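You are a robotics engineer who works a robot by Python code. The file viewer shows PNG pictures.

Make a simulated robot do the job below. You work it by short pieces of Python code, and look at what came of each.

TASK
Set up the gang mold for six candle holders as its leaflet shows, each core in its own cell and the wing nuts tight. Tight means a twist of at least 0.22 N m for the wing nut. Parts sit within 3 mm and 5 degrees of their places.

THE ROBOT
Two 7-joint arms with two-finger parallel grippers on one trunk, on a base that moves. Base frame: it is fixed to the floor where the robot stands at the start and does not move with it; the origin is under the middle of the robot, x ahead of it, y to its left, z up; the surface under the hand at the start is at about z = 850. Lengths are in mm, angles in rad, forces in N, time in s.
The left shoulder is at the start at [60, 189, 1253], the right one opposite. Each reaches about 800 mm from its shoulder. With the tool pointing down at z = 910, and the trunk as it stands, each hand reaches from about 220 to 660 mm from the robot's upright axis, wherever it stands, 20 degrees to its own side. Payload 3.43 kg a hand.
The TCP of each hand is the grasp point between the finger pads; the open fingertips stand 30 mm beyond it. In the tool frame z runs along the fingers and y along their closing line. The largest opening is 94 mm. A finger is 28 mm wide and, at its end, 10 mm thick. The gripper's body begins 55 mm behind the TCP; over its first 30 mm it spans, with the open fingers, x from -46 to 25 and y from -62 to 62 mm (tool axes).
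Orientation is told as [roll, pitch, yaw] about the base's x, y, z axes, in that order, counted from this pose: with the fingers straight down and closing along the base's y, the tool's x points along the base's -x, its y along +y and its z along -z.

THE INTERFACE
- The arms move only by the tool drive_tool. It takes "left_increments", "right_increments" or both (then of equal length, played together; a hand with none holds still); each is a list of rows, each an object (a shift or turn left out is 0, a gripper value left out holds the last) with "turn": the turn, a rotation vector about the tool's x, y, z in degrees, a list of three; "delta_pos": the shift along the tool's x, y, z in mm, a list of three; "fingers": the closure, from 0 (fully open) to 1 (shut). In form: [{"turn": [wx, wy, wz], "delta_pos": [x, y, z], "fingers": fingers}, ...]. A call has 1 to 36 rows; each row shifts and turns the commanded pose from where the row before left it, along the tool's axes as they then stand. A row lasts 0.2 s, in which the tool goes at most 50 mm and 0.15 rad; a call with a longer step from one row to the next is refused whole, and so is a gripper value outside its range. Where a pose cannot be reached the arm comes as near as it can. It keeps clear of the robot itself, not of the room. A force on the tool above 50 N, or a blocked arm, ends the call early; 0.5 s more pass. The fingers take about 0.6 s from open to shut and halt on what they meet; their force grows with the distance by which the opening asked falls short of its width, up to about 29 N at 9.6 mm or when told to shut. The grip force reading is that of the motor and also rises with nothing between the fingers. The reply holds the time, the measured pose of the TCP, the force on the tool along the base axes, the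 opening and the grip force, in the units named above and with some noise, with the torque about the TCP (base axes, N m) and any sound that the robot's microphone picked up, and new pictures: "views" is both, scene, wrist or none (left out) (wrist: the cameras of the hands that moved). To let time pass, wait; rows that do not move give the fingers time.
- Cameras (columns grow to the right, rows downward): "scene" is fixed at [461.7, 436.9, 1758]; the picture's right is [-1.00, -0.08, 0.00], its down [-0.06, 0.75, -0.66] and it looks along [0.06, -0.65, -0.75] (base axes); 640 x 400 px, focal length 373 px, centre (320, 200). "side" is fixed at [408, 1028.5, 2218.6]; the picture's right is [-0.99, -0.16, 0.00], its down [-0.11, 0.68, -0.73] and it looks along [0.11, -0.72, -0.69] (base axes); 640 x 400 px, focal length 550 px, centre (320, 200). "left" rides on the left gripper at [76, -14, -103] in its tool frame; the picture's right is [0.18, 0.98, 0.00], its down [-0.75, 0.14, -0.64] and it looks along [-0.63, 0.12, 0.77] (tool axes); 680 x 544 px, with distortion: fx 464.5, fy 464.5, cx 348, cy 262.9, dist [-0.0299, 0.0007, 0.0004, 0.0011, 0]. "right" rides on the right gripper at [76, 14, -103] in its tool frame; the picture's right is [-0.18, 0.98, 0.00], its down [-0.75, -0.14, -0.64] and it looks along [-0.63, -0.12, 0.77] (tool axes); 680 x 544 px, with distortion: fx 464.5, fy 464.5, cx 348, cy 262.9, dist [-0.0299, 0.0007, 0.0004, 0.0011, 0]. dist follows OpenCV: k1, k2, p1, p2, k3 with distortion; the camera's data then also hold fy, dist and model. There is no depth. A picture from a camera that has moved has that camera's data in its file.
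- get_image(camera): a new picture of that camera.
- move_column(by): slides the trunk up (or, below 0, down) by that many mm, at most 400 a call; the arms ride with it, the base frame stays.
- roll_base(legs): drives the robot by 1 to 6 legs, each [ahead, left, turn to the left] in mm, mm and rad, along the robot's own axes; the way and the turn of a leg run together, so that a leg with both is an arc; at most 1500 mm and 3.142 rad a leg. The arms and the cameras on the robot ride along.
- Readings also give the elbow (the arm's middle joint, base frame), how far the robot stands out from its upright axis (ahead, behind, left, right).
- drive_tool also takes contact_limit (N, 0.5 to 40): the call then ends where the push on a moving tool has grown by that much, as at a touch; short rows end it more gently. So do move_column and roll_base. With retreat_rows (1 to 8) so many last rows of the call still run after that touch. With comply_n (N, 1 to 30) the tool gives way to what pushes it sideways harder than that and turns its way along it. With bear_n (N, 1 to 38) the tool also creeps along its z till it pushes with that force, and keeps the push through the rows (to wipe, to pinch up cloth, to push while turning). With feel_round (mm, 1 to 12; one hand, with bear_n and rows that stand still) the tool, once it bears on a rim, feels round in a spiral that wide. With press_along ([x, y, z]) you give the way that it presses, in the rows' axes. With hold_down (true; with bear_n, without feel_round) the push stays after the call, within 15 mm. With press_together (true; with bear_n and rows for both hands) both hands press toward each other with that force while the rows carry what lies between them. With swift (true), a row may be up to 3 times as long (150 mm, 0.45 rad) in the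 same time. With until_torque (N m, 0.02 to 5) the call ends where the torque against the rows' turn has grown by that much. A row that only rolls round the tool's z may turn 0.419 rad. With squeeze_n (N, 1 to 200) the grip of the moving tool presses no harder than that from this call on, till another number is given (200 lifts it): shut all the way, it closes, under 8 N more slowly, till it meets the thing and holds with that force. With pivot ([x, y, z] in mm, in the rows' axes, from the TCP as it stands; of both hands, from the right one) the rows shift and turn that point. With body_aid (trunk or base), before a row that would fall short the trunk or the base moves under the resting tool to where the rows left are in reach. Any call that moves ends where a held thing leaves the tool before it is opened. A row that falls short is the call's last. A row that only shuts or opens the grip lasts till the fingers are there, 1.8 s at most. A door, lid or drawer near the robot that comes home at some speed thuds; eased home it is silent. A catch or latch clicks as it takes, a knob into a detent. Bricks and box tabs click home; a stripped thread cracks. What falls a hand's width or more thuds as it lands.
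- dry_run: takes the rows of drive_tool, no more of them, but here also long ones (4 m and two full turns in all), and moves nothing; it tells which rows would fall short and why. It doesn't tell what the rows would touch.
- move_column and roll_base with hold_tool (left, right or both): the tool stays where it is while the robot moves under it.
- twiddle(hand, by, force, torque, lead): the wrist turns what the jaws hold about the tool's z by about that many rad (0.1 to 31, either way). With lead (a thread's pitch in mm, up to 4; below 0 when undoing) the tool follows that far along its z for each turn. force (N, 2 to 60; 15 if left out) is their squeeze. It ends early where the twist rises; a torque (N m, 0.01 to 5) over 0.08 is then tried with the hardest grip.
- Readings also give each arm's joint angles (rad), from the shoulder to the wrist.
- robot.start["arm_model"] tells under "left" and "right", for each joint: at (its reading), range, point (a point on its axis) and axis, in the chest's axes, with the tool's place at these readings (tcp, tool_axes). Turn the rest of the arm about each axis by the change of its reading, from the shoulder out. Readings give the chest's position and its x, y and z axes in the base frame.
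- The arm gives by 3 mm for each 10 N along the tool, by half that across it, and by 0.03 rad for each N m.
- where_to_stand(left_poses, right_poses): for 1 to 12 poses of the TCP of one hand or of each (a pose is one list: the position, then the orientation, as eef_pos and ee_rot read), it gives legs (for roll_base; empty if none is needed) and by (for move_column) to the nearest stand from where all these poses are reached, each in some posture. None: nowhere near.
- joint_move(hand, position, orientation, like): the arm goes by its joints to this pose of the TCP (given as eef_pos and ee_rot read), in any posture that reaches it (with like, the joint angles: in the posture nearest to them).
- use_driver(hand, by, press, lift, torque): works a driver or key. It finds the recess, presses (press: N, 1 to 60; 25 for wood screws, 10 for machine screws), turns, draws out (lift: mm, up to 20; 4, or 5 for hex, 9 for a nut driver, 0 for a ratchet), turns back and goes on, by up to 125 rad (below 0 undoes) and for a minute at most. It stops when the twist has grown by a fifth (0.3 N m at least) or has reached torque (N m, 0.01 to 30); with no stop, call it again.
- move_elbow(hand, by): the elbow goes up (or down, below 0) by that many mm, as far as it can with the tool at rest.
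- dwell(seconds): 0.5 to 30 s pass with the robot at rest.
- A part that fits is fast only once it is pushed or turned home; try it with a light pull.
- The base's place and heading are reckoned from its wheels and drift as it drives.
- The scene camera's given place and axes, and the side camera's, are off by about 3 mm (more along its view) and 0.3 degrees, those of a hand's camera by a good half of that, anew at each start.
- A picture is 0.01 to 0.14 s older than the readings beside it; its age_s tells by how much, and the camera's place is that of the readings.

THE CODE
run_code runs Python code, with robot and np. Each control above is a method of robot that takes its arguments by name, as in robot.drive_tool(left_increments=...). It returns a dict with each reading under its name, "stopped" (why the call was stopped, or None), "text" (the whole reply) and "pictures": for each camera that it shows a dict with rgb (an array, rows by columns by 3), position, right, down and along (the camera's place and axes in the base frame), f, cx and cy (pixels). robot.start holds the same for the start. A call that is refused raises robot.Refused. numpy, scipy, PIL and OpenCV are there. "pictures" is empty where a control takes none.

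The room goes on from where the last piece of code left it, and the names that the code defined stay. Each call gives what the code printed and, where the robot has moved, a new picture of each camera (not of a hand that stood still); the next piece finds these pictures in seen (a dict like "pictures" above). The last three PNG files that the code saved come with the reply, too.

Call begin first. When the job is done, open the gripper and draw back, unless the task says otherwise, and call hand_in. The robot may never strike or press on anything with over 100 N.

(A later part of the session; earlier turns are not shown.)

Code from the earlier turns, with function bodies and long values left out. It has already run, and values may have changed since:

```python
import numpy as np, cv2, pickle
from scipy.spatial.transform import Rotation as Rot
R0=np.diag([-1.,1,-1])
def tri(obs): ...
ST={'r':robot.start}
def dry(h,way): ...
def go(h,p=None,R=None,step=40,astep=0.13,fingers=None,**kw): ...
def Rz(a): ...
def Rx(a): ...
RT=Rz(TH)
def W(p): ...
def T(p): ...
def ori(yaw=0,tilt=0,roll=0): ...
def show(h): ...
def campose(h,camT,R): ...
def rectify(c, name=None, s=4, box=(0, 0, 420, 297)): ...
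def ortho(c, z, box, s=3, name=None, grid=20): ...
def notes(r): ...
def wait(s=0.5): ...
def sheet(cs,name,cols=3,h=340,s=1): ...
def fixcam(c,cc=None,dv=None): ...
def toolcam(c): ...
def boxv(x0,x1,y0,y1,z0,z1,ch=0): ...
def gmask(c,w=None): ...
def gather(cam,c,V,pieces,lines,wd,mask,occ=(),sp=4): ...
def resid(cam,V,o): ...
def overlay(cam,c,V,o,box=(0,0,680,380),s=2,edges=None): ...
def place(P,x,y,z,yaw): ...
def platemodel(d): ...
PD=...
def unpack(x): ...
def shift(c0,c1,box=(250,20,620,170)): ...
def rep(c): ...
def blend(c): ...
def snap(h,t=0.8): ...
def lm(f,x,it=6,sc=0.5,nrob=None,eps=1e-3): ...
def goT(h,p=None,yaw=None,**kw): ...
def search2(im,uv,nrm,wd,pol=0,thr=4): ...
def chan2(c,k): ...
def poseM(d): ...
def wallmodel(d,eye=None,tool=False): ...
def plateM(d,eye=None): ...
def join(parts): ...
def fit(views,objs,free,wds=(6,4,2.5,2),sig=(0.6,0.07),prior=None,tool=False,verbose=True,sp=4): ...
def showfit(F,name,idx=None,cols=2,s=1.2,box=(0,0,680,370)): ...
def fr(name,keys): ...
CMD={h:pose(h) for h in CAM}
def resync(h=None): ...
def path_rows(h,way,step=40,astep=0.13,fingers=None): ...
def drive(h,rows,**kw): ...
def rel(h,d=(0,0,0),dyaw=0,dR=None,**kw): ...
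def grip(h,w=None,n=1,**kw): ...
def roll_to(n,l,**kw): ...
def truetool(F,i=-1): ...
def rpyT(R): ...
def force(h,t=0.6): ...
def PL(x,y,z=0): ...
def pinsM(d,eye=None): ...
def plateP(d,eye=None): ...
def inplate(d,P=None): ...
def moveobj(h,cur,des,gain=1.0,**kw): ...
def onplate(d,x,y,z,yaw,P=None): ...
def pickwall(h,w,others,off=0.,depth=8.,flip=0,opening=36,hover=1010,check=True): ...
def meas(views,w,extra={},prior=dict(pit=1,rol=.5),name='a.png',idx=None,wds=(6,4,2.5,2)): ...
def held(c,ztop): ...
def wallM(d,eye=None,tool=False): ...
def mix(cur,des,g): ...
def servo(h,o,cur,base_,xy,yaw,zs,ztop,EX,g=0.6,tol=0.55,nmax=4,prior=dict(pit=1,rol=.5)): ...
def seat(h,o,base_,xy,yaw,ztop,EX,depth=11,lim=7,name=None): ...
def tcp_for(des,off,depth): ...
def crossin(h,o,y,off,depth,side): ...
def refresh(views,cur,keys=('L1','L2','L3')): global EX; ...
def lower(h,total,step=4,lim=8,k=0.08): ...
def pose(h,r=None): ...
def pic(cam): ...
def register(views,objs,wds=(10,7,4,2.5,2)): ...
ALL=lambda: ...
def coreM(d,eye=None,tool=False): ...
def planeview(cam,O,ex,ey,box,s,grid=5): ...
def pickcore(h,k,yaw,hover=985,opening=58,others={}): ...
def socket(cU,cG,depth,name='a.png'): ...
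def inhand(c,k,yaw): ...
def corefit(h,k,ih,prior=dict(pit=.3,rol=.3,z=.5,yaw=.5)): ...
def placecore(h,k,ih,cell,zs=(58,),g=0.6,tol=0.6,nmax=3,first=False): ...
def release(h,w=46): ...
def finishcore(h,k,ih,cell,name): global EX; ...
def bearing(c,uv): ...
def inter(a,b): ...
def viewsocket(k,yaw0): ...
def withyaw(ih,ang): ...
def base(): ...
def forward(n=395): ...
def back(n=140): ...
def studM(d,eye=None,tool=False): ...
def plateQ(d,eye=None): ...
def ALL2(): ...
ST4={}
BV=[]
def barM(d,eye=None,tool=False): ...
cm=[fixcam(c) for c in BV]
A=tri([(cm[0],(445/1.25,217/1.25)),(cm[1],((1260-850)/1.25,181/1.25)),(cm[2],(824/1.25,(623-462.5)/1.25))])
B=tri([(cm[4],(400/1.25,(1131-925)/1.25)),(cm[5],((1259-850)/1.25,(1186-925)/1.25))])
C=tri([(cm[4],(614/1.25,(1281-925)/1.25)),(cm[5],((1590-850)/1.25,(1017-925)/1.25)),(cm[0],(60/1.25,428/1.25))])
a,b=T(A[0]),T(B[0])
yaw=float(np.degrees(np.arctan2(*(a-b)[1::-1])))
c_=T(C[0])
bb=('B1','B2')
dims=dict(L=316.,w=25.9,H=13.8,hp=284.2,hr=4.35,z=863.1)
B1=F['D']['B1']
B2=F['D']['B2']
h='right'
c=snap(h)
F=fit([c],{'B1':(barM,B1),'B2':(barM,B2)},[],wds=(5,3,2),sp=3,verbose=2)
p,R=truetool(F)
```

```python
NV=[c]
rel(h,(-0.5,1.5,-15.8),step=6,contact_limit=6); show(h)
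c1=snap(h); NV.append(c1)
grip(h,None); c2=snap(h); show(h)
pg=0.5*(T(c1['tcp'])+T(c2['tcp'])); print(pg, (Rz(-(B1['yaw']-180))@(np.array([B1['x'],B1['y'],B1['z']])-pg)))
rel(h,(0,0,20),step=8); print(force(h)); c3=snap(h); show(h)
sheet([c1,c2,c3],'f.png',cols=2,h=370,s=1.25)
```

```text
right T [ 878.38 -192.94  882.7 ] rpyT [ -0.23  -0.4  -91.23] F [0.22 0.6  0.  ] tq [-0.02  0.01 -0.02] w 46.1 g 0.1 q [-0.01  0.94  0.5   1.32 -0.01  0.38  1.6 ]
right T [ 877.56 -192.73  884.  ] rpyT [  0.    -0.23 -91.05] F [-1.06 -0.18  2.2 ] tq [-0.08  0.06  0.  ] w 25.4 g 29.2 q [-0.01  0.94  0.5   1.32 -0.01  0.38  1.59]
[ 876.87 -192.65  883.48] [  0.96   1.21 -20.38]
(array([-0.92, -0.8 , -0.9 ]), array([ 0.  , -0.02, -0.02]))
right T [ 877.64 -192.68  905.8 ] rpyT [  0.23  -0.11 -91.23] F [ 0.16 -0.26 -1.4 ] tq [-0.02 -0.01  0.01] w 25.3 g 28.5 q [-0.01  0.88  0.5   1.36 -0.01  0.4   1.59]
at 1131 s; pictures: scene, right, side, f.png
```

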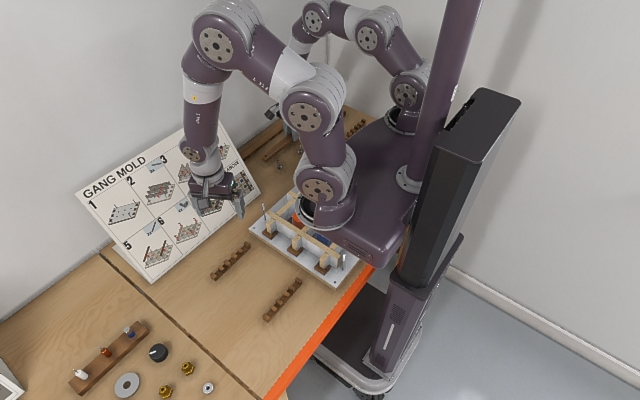

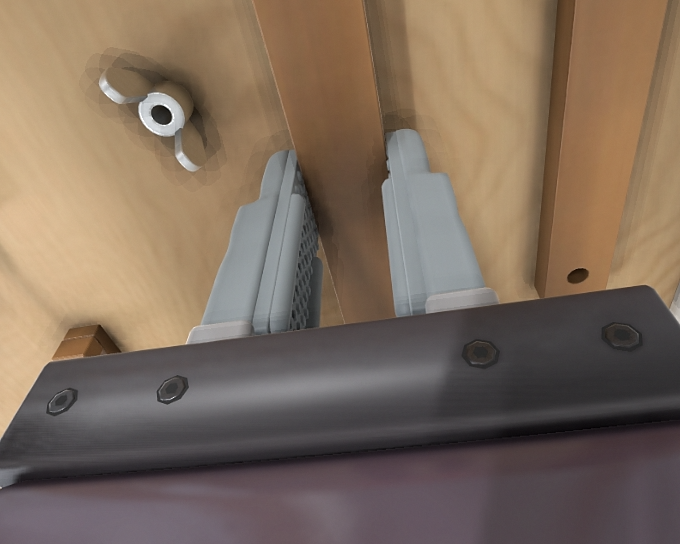

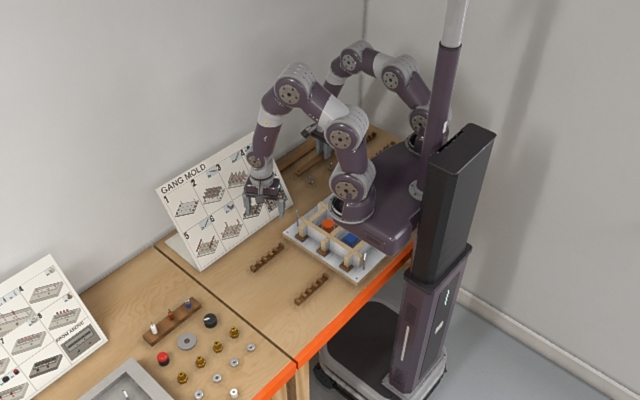

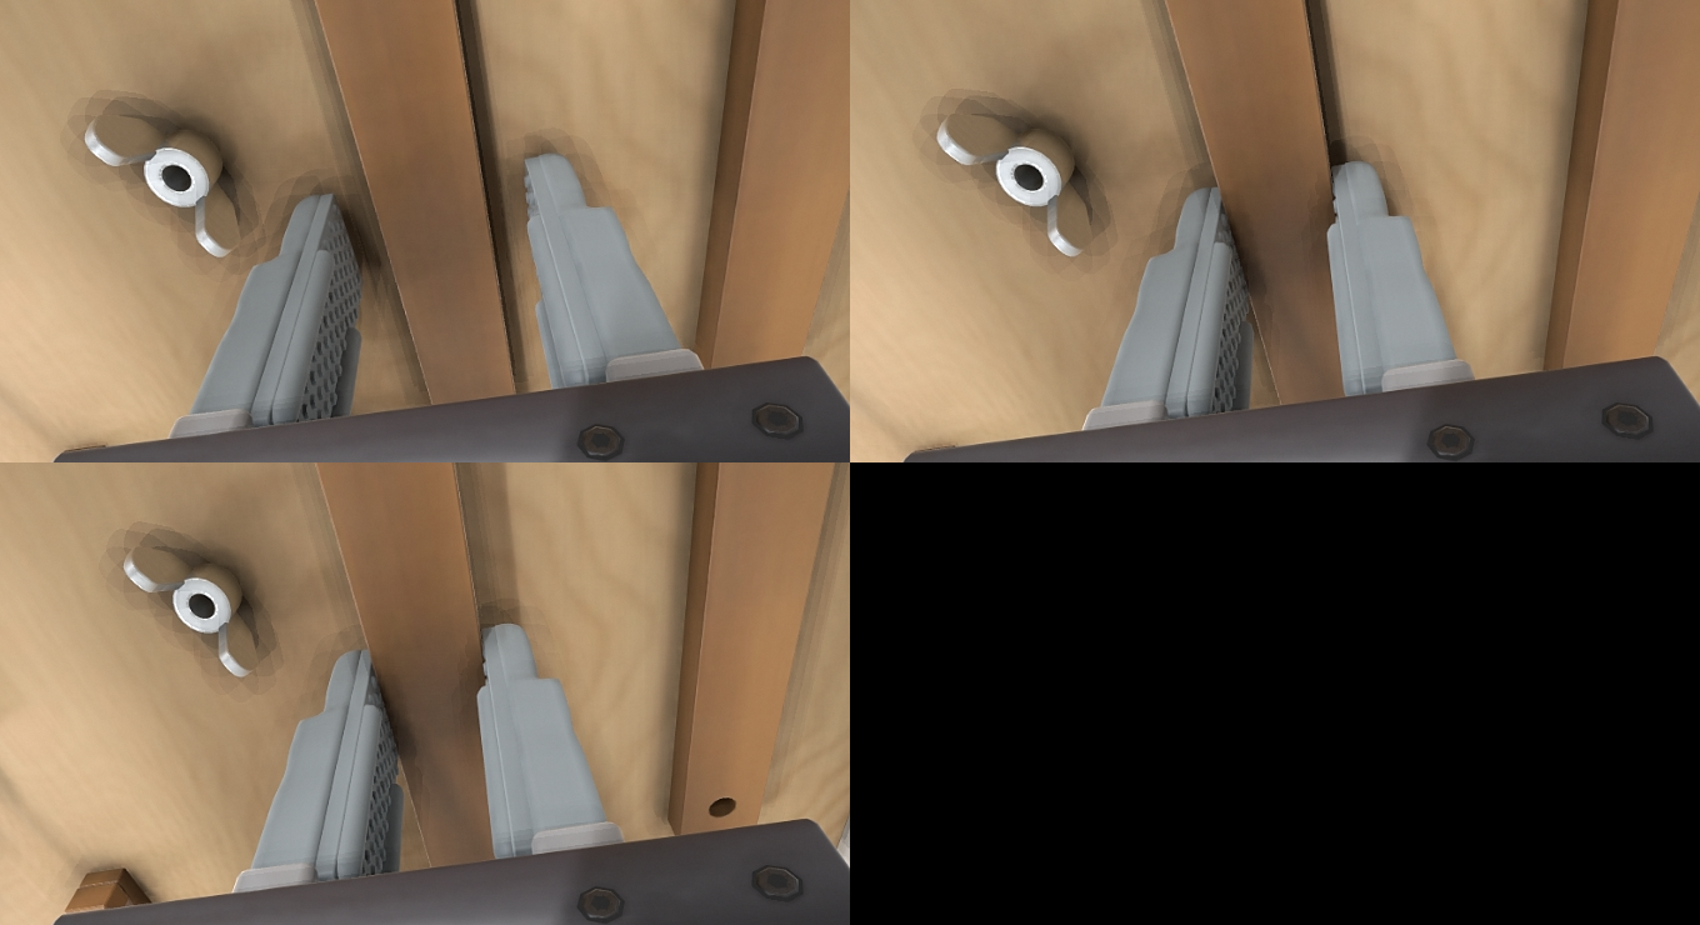

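```python
goT(h,(877,-193,1040)); goT(h,(740,-300,1040),step=30)
back(140)
goT(h,(600,-250,1040),step=30); goT(h,(557,-135,1030),-1.1,step=20,astep=0.1)
c=held(snap(h),20); ihb=dict(B1,x=0.8,y=0.,z=-20.3,yaw=0.,pit=0.,rol=0.)
F=fit([c],{'w':(barM,ihb)},fr('w','y yaw z pit'),tool=True,sig=None,wds=(5,3,2),sp=3,prior={'z':1,'pit':0.5}); showfit(F,'f.png',cols=1,s=1.5); show('left')
```

```text
base [141.24  -1.63  -0.87] None
register: med 0.31 N 699 yaw -0.03 shift [-4.71  0.75 -0.46] scatter [0.   0.   0.23]
[136.52  -0.64  -0.9 ]
N 40 med 0.07 w.y=-0.02(0.22) w.yaw=0.00(0.13) w.z=-20.30(1.00) w.pit=0.00(0.50)
left T [ 470.62  200.19 1059.9 ] rpyT [  0.     0.   -30.18] F [ 0.65 -0.3  -0.3 ] tq [-0.04  0.02  0.  ] w 93.9 g 0.1 q [ 0.07  0.09  0.58  2.12 -0.    0.34 -0.57]
at 1147 s; pictures: scene, right, left, side, f.png
```

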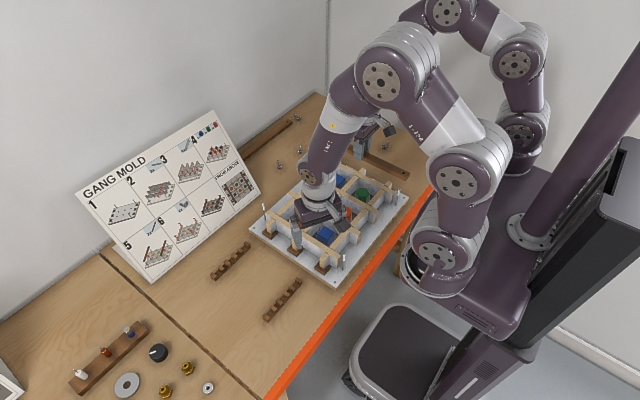

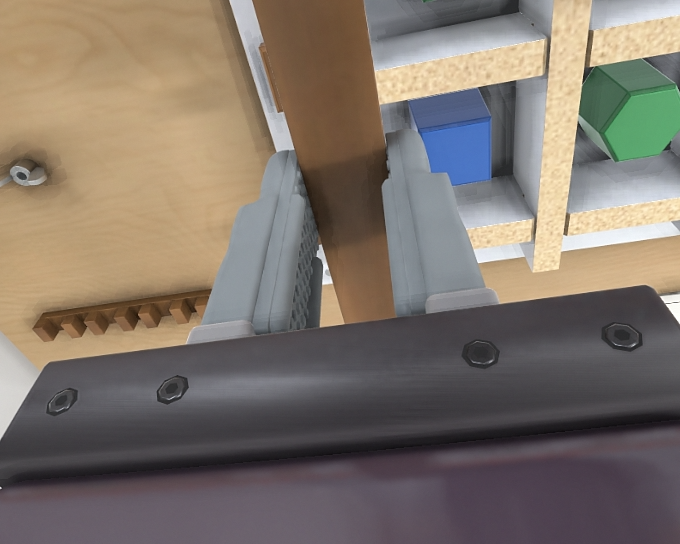

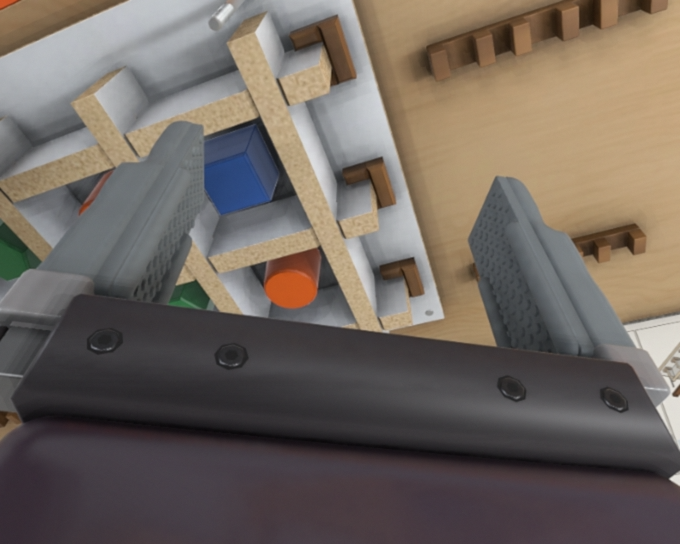

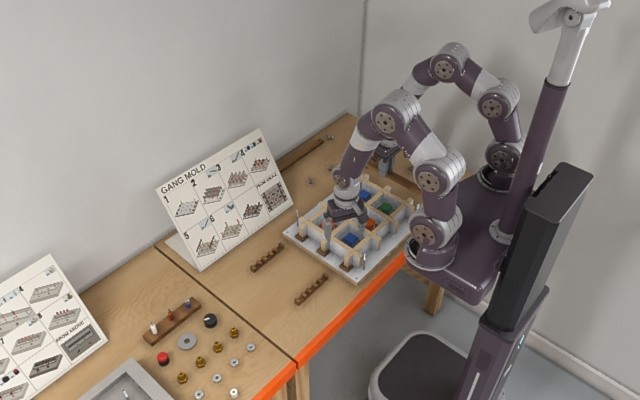

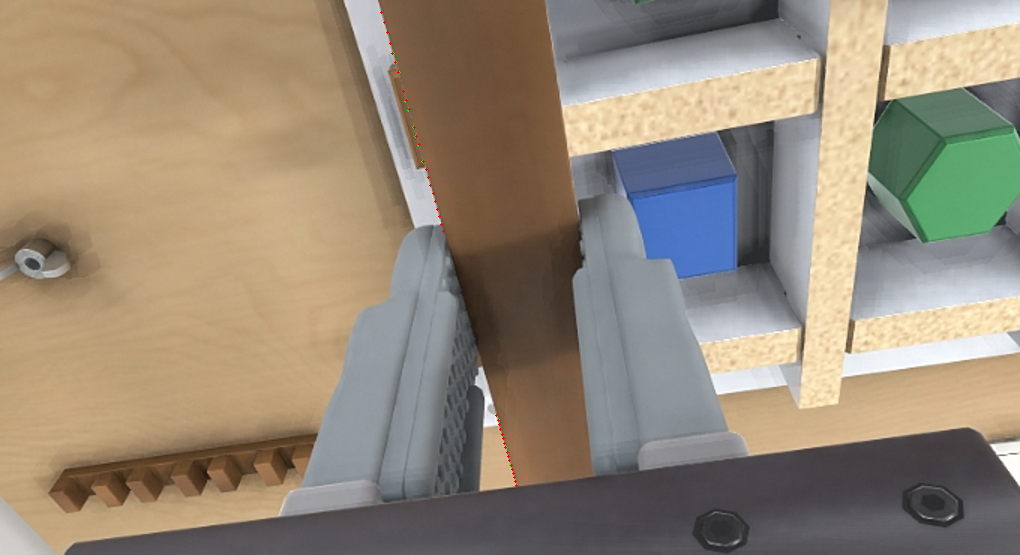

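```python
ihb=F['D']['w']
def SCN(extra={}):
    o=ALL2()
    for k in ST4: o[k]=(studM,ST4[k])
    o.update(extra); return o
def fromtool(p,R,ih):
    M,t=poseM(ih); Mw=RT.T@R@R0@M; tw=p+T(R@R0@t)
    rol,pit,yaw=Rot.from_matrix(Mw).as_euler('xyz',degrees=True)
    return dict(ih,x=float(tw[0]),y=float(tw[1]),z=float(tw[2]),yaw=float(yaw),pit=float(pit),rol=float(rol))
def barnow(h,ih):
    c=held(snap(h),20); b=fromtool(T(c['tcp']),c['R'],ih)
    F=fit([c],SCN({'o':(lambda d,e=None:(barM(d,e)[0],barM(d,e)[1],[]),b)}),[],wds=(5,3,2),sig=(1.0,0.1),verbose=False)
    p,R=truetool(F); return fromtool(p,R,ih),c,F
pc=PL(0,-144.05,0)
goT(h,(pc[0]-0.8,pc[1],1000),PD['yaw'],step=15); goT(h,(pc[0]-0.8,pc[1],987.5),step=7)
cur,c,F=barnow(h,ihb); print(inplate(cur),F['med'],F['N'])
OB=[]
for p,R in [((430,-20,1020),ori(-90,14)),((640,-35,1020),ori(-60,14))]:
    t=dry('left',[(W(p),R)]); print(t[:200])
    if t.startswith('every'): go('left',W(p),R); OB.append(snap('left'))
sheet(OB,'f.png',cols=2,h=370,s=1.25)
```

```text
[   0.24 -144.49   99.06    0.11    0.03   -0.04] 0.33295790956078003 365
every row is in reach
every row is in reach
at 1155 s; pictures: scene, right, left, side, f.png
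```

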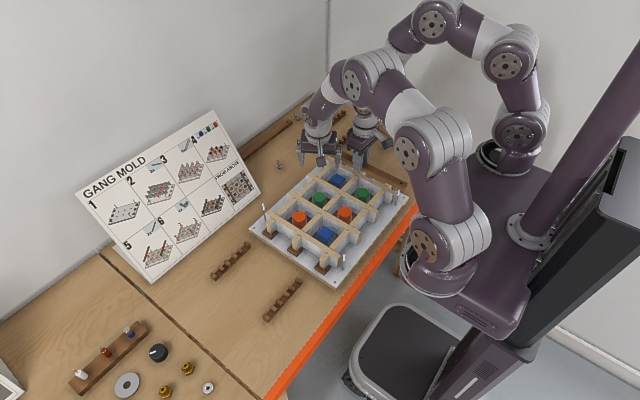

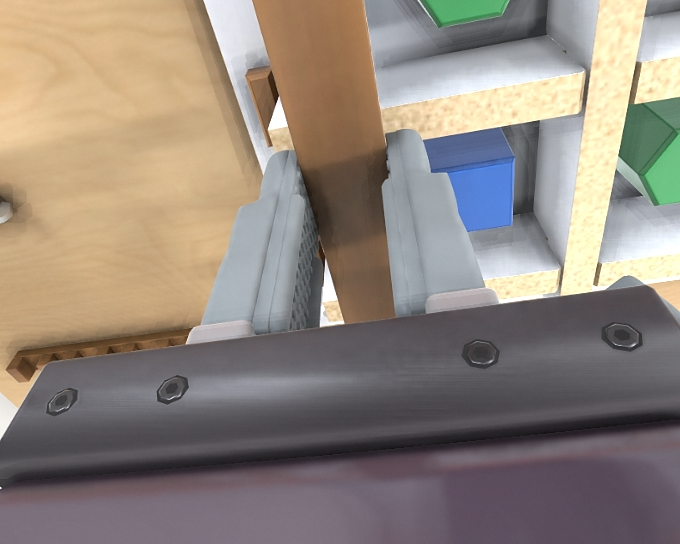

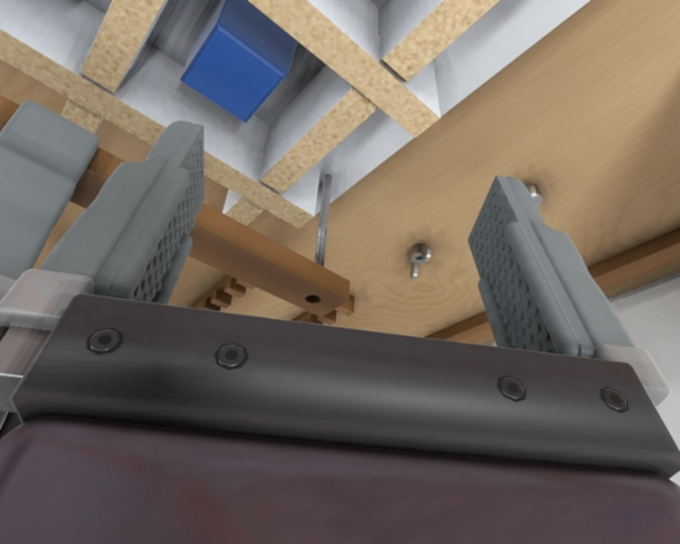

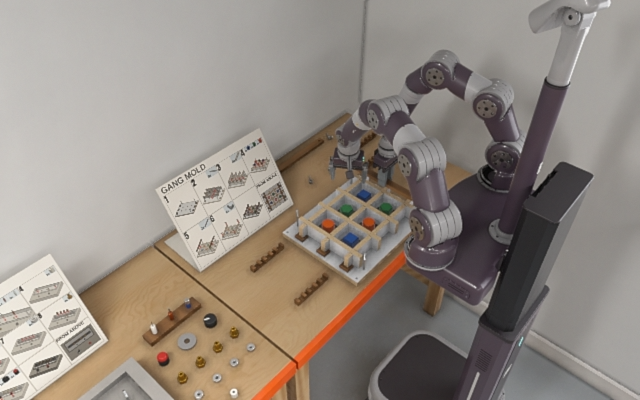

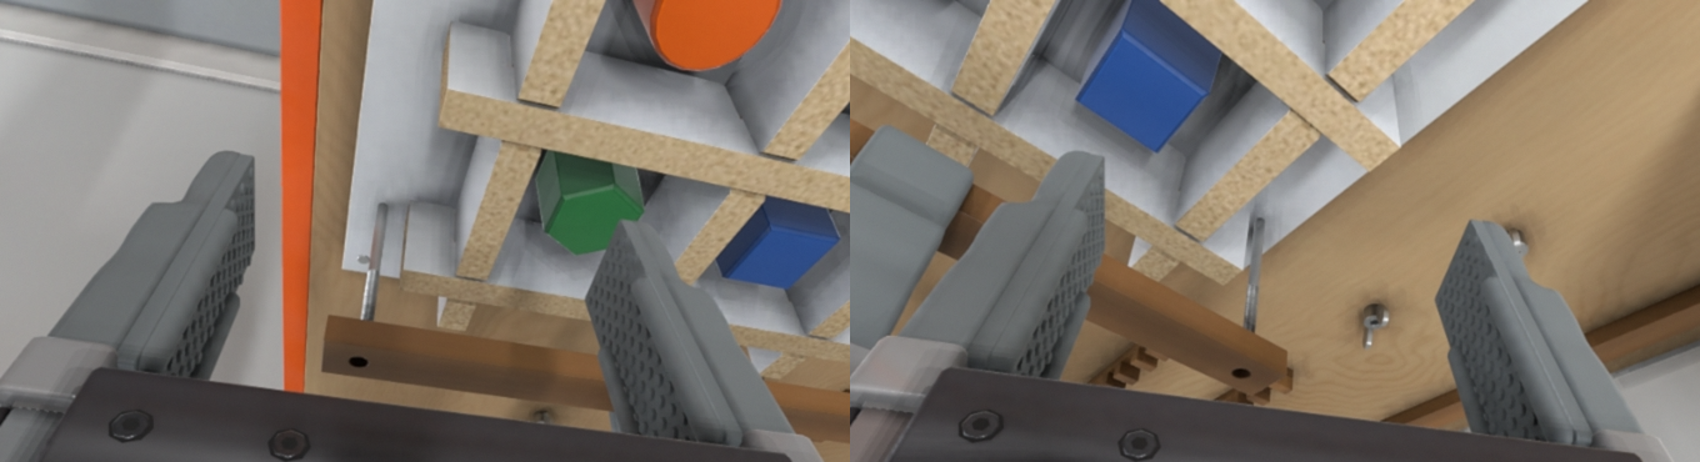

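```python
F=fit(OB+[c],SCN({'w':(barM,cur)}),fr('w','x y z yaw pit'),wds=(5,3,2),sig=(1.0,0.1),sp=3,verbose=2,prior={'pit':0.5,'z':1.5}); print(inplate(F['D']['w'])); showfit(F,'f.png',cols=2,s=1.25)
```

```text
N 2028 med 0.27 w.x=555.80(0.17) w.y=-137.59(0.23) w.z=965.80(0.20) w.yaw=-1.19(0.19) w.pit=0.33(0.16)
[[-0.29 -0.86  0.2   0.04 -0.01  0.05]
 [ 0.48 -0.99 -0.14  0.    0.11 -0.01]
 [ 0.47 -2.37 -0.76  0.19  0.    0.1 ]]
[  -0.85 -146.94   97.78   -0.08    0.33   -0.04]
at 1155 s; pictures: f.png
```

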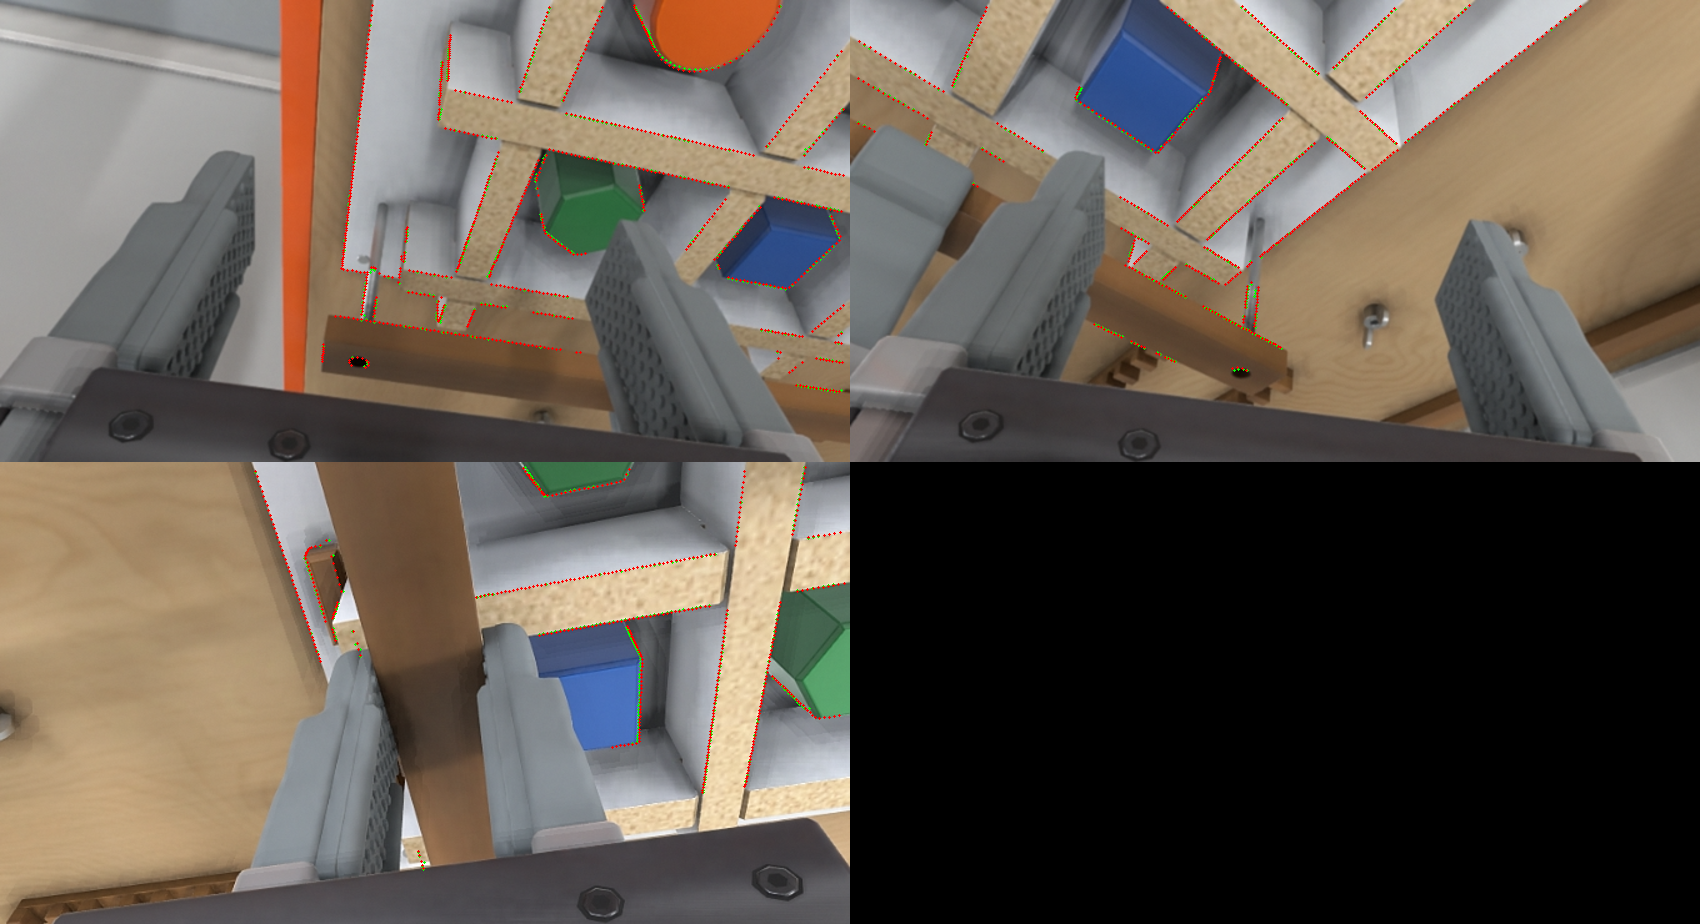

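```python
print(T(c['tcp']),pc, T(CMD['right'][0]))
cur,c,F=barnow(h,ihb); print(inplate(cur),F['med'],F['N'],F['dv'],T(c['tcp']))
b=fromtool(T(c['tcp']),c['R'],ihb)
F2=fit([c],SCN({'o':(lambda d,e=None:(barM(d,e)[0],barM(d,e)[1],[]),b)}),[],wds=(9,7,5,3,2),sig=(2.0,0.1),verbose=2)
print(inplate(fromtool(*truetool(F2),ihb)))
sheet([overlay(G_['cams'][0],c,G_['V'],G_['obs'][0],(0,0,680,370),1.25) for G_ in (F,F2)],'f.png',cols=2)
```

```text
[ 555.71 -132.68  988.07] [ 556.7  -134.71  868.02] [ 555.9  -134.71  987.5 ]
[   0.15 -145.54   98.78    0.11    0.05    0.07] 0.2943237946552598 366 [[ 1.31 -2.12 -0.72  0.16  0.    0.15]] [ 554.73 -134.07  987.82]
N 366 med 0.29 
[[ 1.32 -2.16 -0.72  0.18  0.01  0.15]]
[   0.16 -145.57   98.78    0.12    0.06    0.09]
at 1156 s; pictures: scene, side, f.png
```

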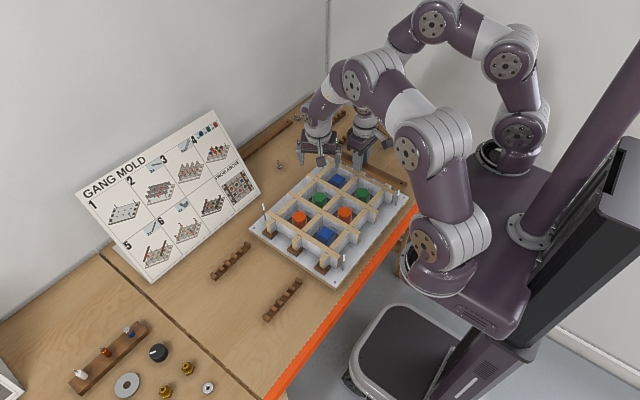

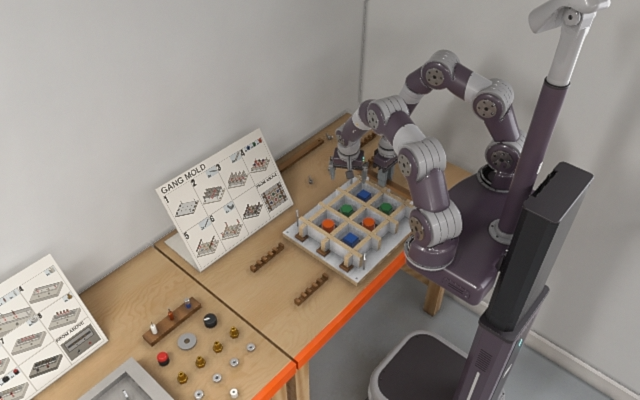

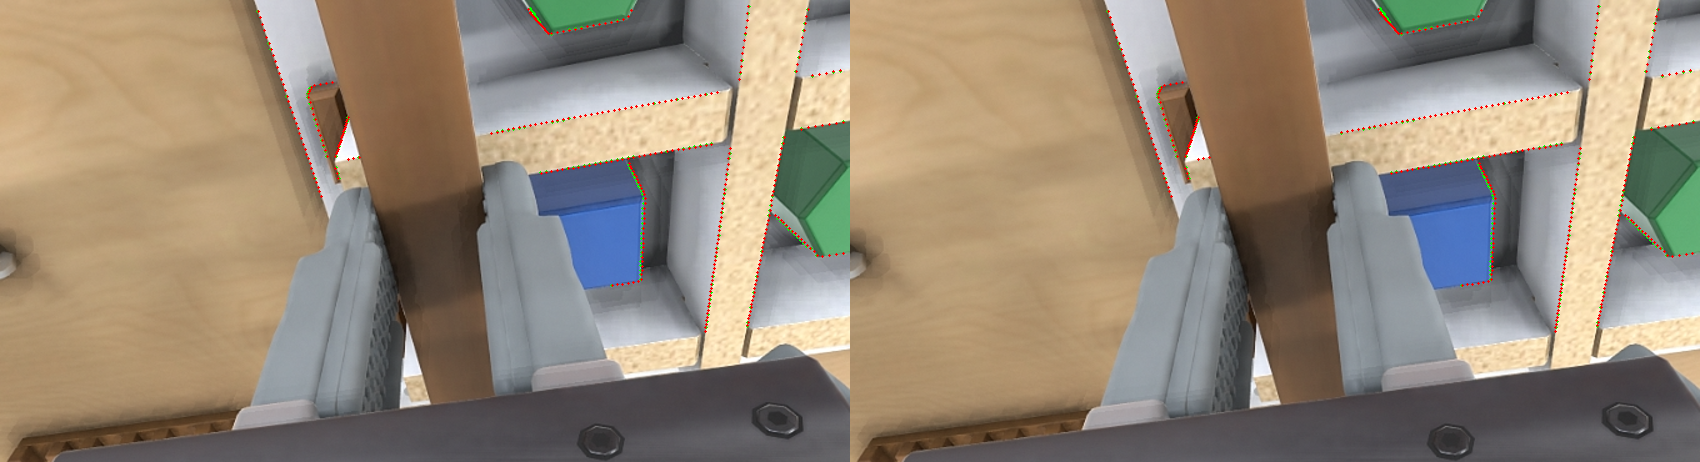

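```python
ihb['x']=-0.1
def barservo(h,ih,ysgn,zb,g=0.6,n=3,tol=0.45):
    for i in range(n+1):
        cur,c,F=barnow(h,ih); e=inplate(cur)-np.array([0,144.05*ysgn,zb+13.8,0,0,0]); print('bar err',e,'F',T(ST['r'][h+'_wrist_force']),round(F['med'],2))
        if i==n or (i>0 and np.abs(e[:2]).max()<tol and abs(e[3])<0.15): break
        d=-Rz(PD['yaw'])@np.array([e[0]*g,e[1]*g,e[2] if i==0 else 0]); rel(h,d,-e[3]*g,step=4)
    return cur,c
cur,c=barservo(h,ihb,-1,81)
o=snap('left'); F=fit([o,c],SCN({'w':(barM,cur)}),fr('w','x y z pit'),wds=(5,3,2),sig=(1.0,0.1),sp=3,verbose=2,prior={'pit':0.3,'z':0.3}); print(inplate(F['D']['w'])); showfit(F,'f.png',cols=2,s=1.25)
```

```text
bar err [-0.79 -1.47  3.98  0.11  0.05  0.07] F [ 0.39  0.12 -1.1 ] 0.3
bar err [-0.38 -0.73 -0.39  0.13  0.05  0.08] F [ 0.38 -0.24 -1.1 ] 0.29
bar err [-0.38 -0.74 -0.4   0.14  0.06  0.09] F [ 0.62  0.14 -0.8 ] 0.28
bar err [ 0.05 -0.2   0.49  0.13  0.03  0.04] F [-0.13 -0.55 -1.2 ] 0.33
N 1199 med 0.26 w.x=556.87(0.43) w.y=-135.02(0.15) w.z=963.30(0.20) w.pit=0.08(0.09)
[[ 0.49 -0.9  -0.09 -0.02  0.11 -0.03]
 [ 1.04 -2.42 -0.11  0.24  0.03  0.09]]
[   0.18 -144.35   95.28    0.13    0.08    0.04]
at 1161 s; pictures: scene, right, side, f.png
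```

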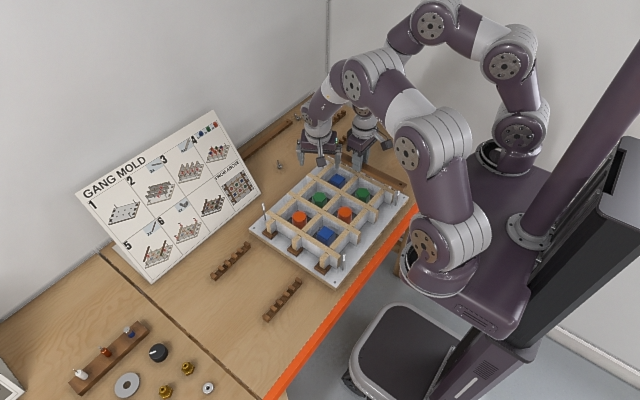

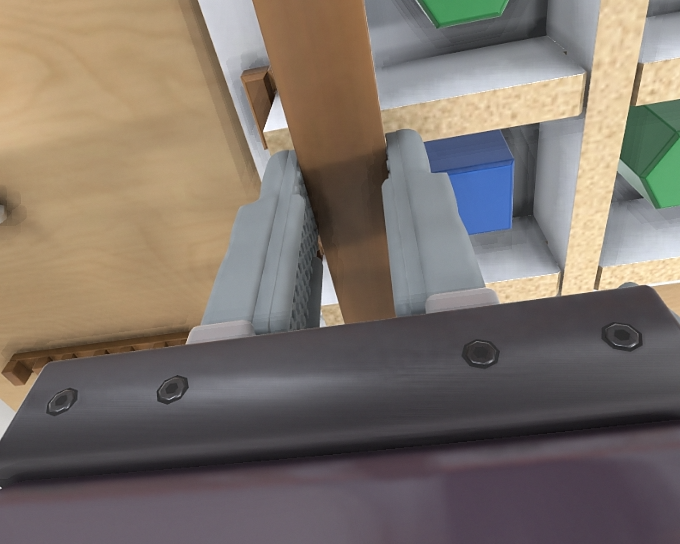

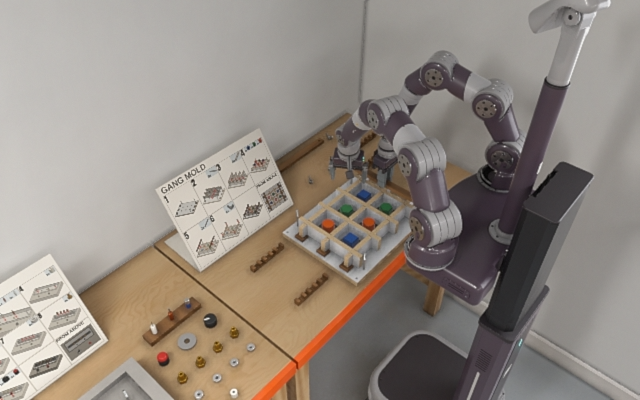

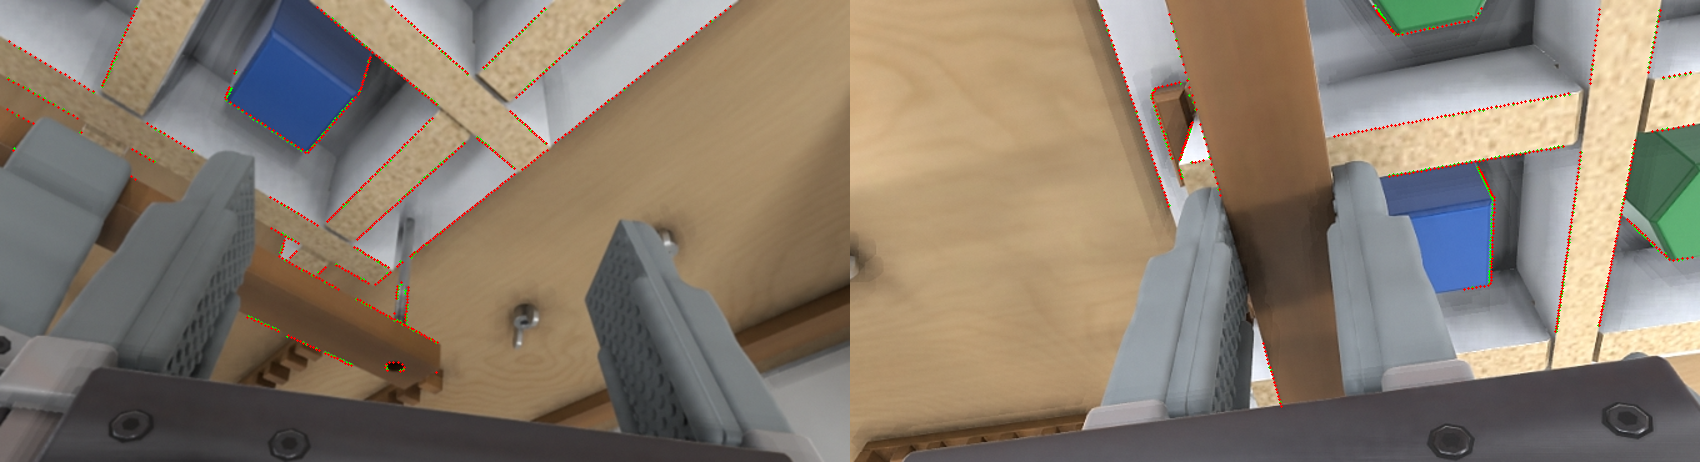

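```python
def creep(h,total,step,flim=3,tlim=0.12):
    F0,t0=force(h,0.8); done=0
    while done<total-1e-6:
        s=min(step,total-done); rel(h,(0,0,-s),step=2); done+=s
        Fq,tq=force(h,0.6); print(round(done,1),T(pose(h)[0]),Fq-F0,tq-t0)
        if np.abs(Fq-F0).max()>flim or np.abs(tq-t0).max()>tlim: return False
    return True
print(creep(h,10,2.5))
cur,c,F=barnow(h,ihb); print(inplate(cur))
o=snap('left'); F=fit([o,c],SCN({'w':(barM,cur)}),fr('w','x y z pit'),wds=(5,3,2),sig=(1.0,0.1),sp=3,verbose=2,prior={'pit':1,'z':0.3}); print(inplate(F['D']['w'])); showfit(F,'f.png',cols=2,s=1.25)
```

```text
2.5 [ 556.8  -133.19  980.9 ] [ 0.62  0.14 -0.2 ] [-0.02 -0.    0.01]
5.0 [ 556.87 -134.89  978.9 ] [-0.5   0.05 -0.9 ] [-0.02 -0.01  0.01]
7.5 [ 555.3  -134.78  975.7 ] [-0.31  0.51 -0.3 ] [-0.08  0.03  0.05]
10.0 [ 556.65 -134.32  974.5 ] [-0.14  0.03 -1.4 ] [-0.04 -0.03  0.04]
True
[   0.16 -145.27   85.13    0.13    0.04    0.08]
N 1136 med 0.26 w.x=556.96(0.40) w.y=-136.01(0.14) w.z=953.14(0.22) w.pit=0.21(0.10)
[[ 0.42 -1.02 -0.09  0.06  0.1   0.01]
 [ 0.23 -1.41 -0.67  0.25  0.03  0.1 ]]
[   0.28 -145.35   85.12    0.13    0.21    0.08]
at 1169 s; pictures: scene, right, side, f.png
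```

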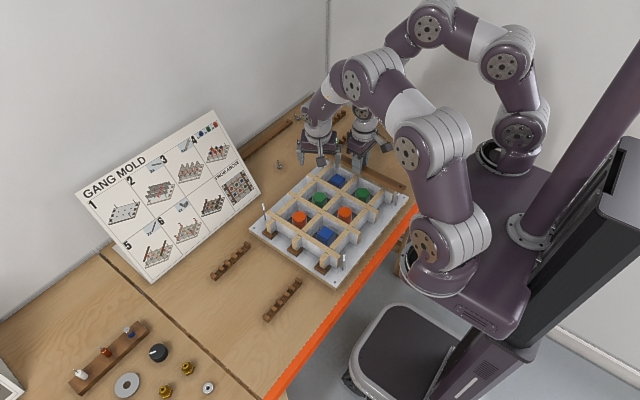

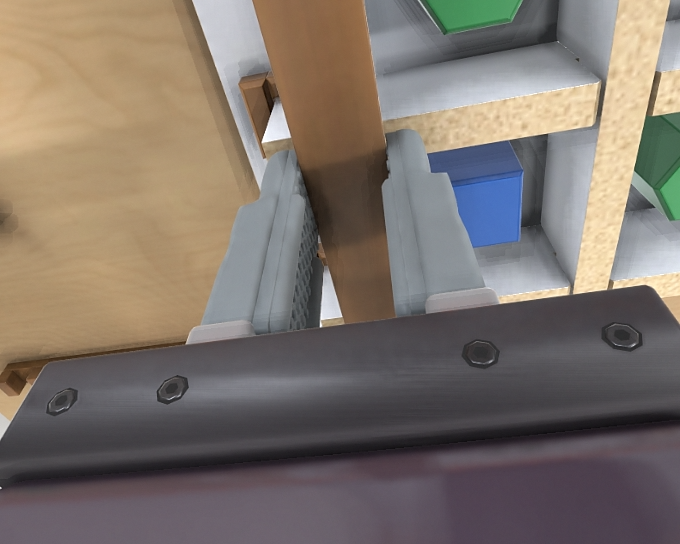

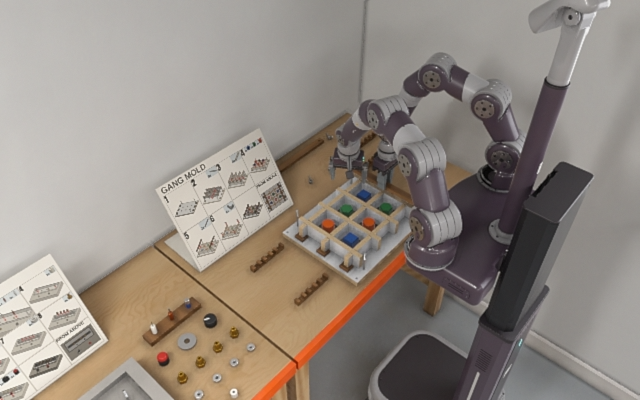

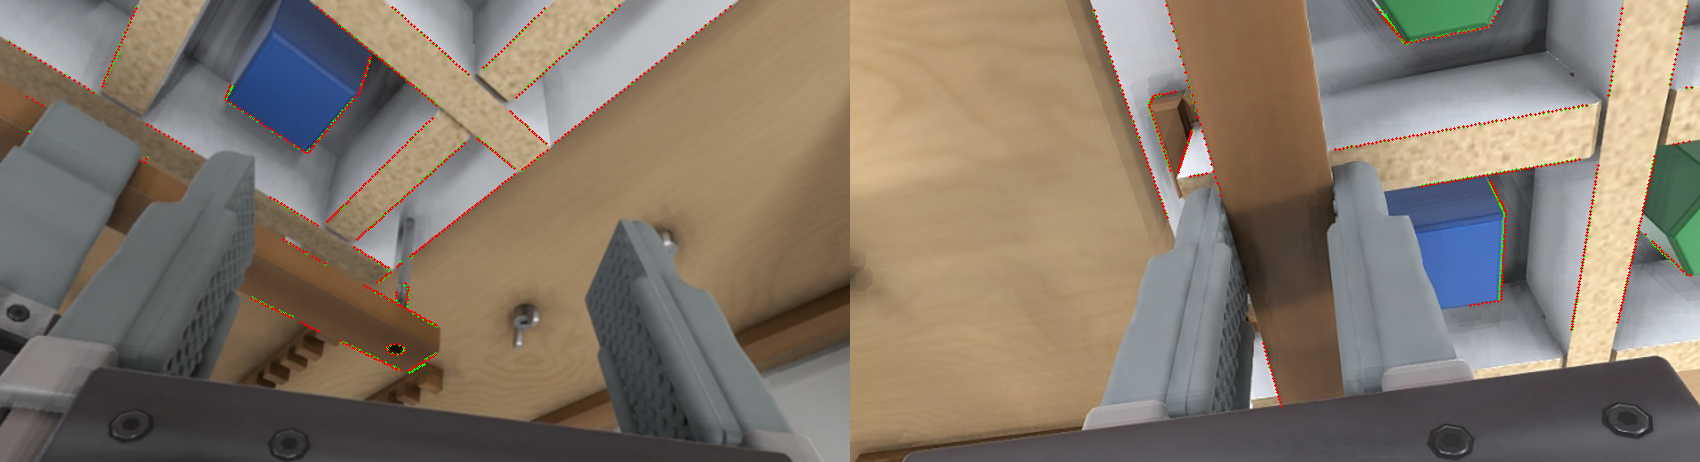

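```python
rel(h,(0,0.7,0)); print(creep(h,16,4))
cur,c,F=barnow(h,ihb); print(inplate(cur))
e=inplate(cur); rel(h,(-0.5*e[0],-0.5*(e[1]+144.05),0))
print(creep(h,9,1.5,flim=3,tlim=0.25))
cur,c,F=barnow(h,ihb); print(inplate(cur))
```

```text
4 [ 557.24 -133.16  969.  ] [-0.49  1.57  1.2 ] [ 0.03 -0.02 -0.02]
8 [ 555.96 -132.76  965.2 ] [-0.13  1.56  0.9 ] [ 0.04  0.   -0.02]
12 [ 557.74 -133.22  960.7 ] [-0.76 -1.05  0.6 ] [-0.02 -0.01  0.28]
False
[   0.36 -143.21   72.27    0.09    0.04   -0.  ]
1.5 [ 557.09 -132.9   960.1 ] [-1.04 -0.4   0.6 ] [ 0.01 -0.02  0.01]
3.0 [ 557.39 -132.03  957.6 ] [-0.65 -0.86  0.3 ] [0.02 0.04 0.  ]
4.5 [ 557.07 -133.26  957.2 ] [-0.64 -2.03 -0.5 ] [-0.03 -0.03  0.02]
6.0 [ 557.07 -133.26  957.2 ] [ 0.27 -2.18 -0.2 ] [ 0.   -0.02 -0.03]
7.5 [ 557.21 -132.72  954.4 ] [-0.39 -0.71 -0.3 ] [ 0.04 -0.07 -0.1 ]
9.0 [ 556.68 -133.38  953.4 ] [-0.9  -1.02 -0.6 ] [ 0.   -0.08  0.  ]
True
[   0.11 -143.67   64.54   -0.18    0.02    0.04]
at 1184 s; pictures: scene, right, side
```

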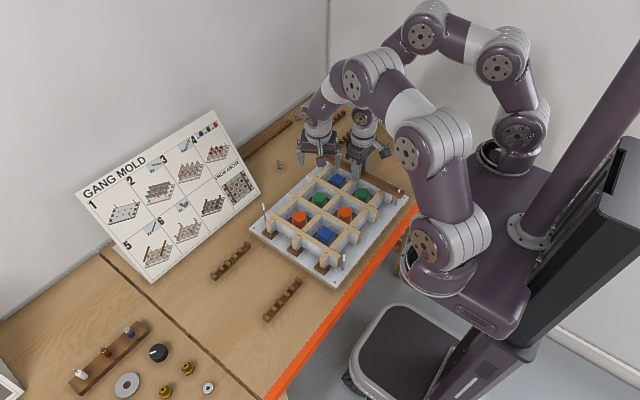

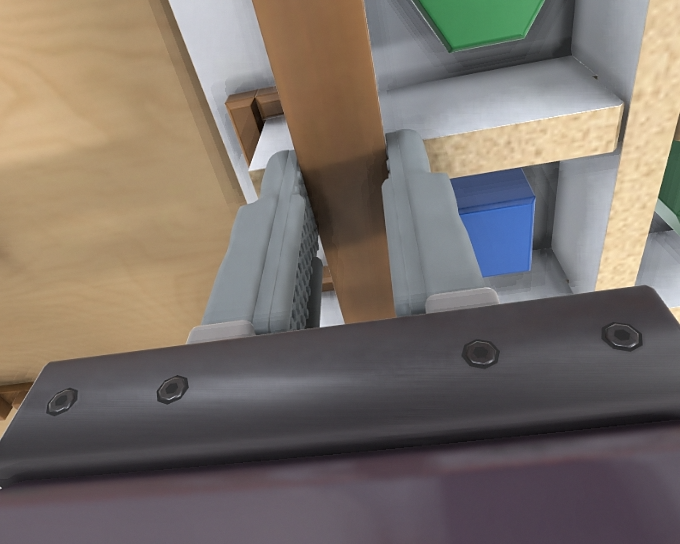

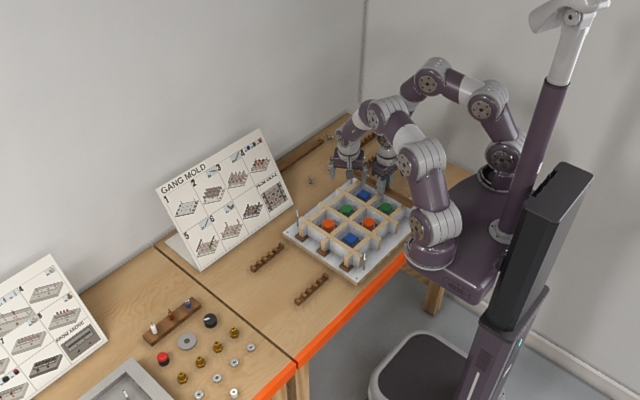

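```python
print(force(h)); print(creep(h,4,1.2,flim=2.5,tlim=0.3))
cur,c,F=barnow(h,ihb); print(inplate(cur))
grip(h,40); print(force(h)); rel(h,(0,0,50),step=12)
go('left',W((560,120,1050)),ori(-60,0)); goT('left',(490,300,1060),-30)
grip(h,70); VV=[]
for p,y in [((430,-110,1010),-70),((670,-125,1010),-10),((560,-110,1020),-80)]:
    goT(h,p,y); VV.append(snap(h))
F=fit(VV,SCN({'w':(barM,cur)}),fr('w','x y z yaw pit rol'),wds=(5,3,2),sig=(1.0,0.1),sp=3,verbose=2); print(inplate(F['D']['w'])); showfit(F,'f.png',cols=2,s=1.25)
```

```text
(array([ 0.17,  0.1 , -0.2 ]), array([-0.02,  0.02,  0.07]))
1.2 [ 557.04 -133.4   952.2 ] [ 0.23 -2.67  0.6 ] [-0.05 -0.1   0.09]
False
[  -0.13 -143.17   63.64   -0.02   -0.23   -0.04]
(array([0.27, 0.52, 0.3 ]), array([0.02, 0.01, 0.  ]))
N 1896 med 0.2 w.x=556.58(0.13) w.y=-134.39(0.12) w.z=930.55(0.23) w.yaw=-0.80(0.06) w.pit=-0.47(0.12) w.rol=0.56(0.28)
[[ 0.24 -1.64  0.01  0.12 -0.04  0.  ]
 [ 0.84 -1.4  -1.12  0.12  0.1   0.1 ]
 [ 0.62 -1.87 -0.13  0.03  0.19 -0.13]]
[  -0.12 -143.72   62.53    0.31   -0.47    0.56]
at 1204 s; pictures: scene, right, left, side, f.png
```

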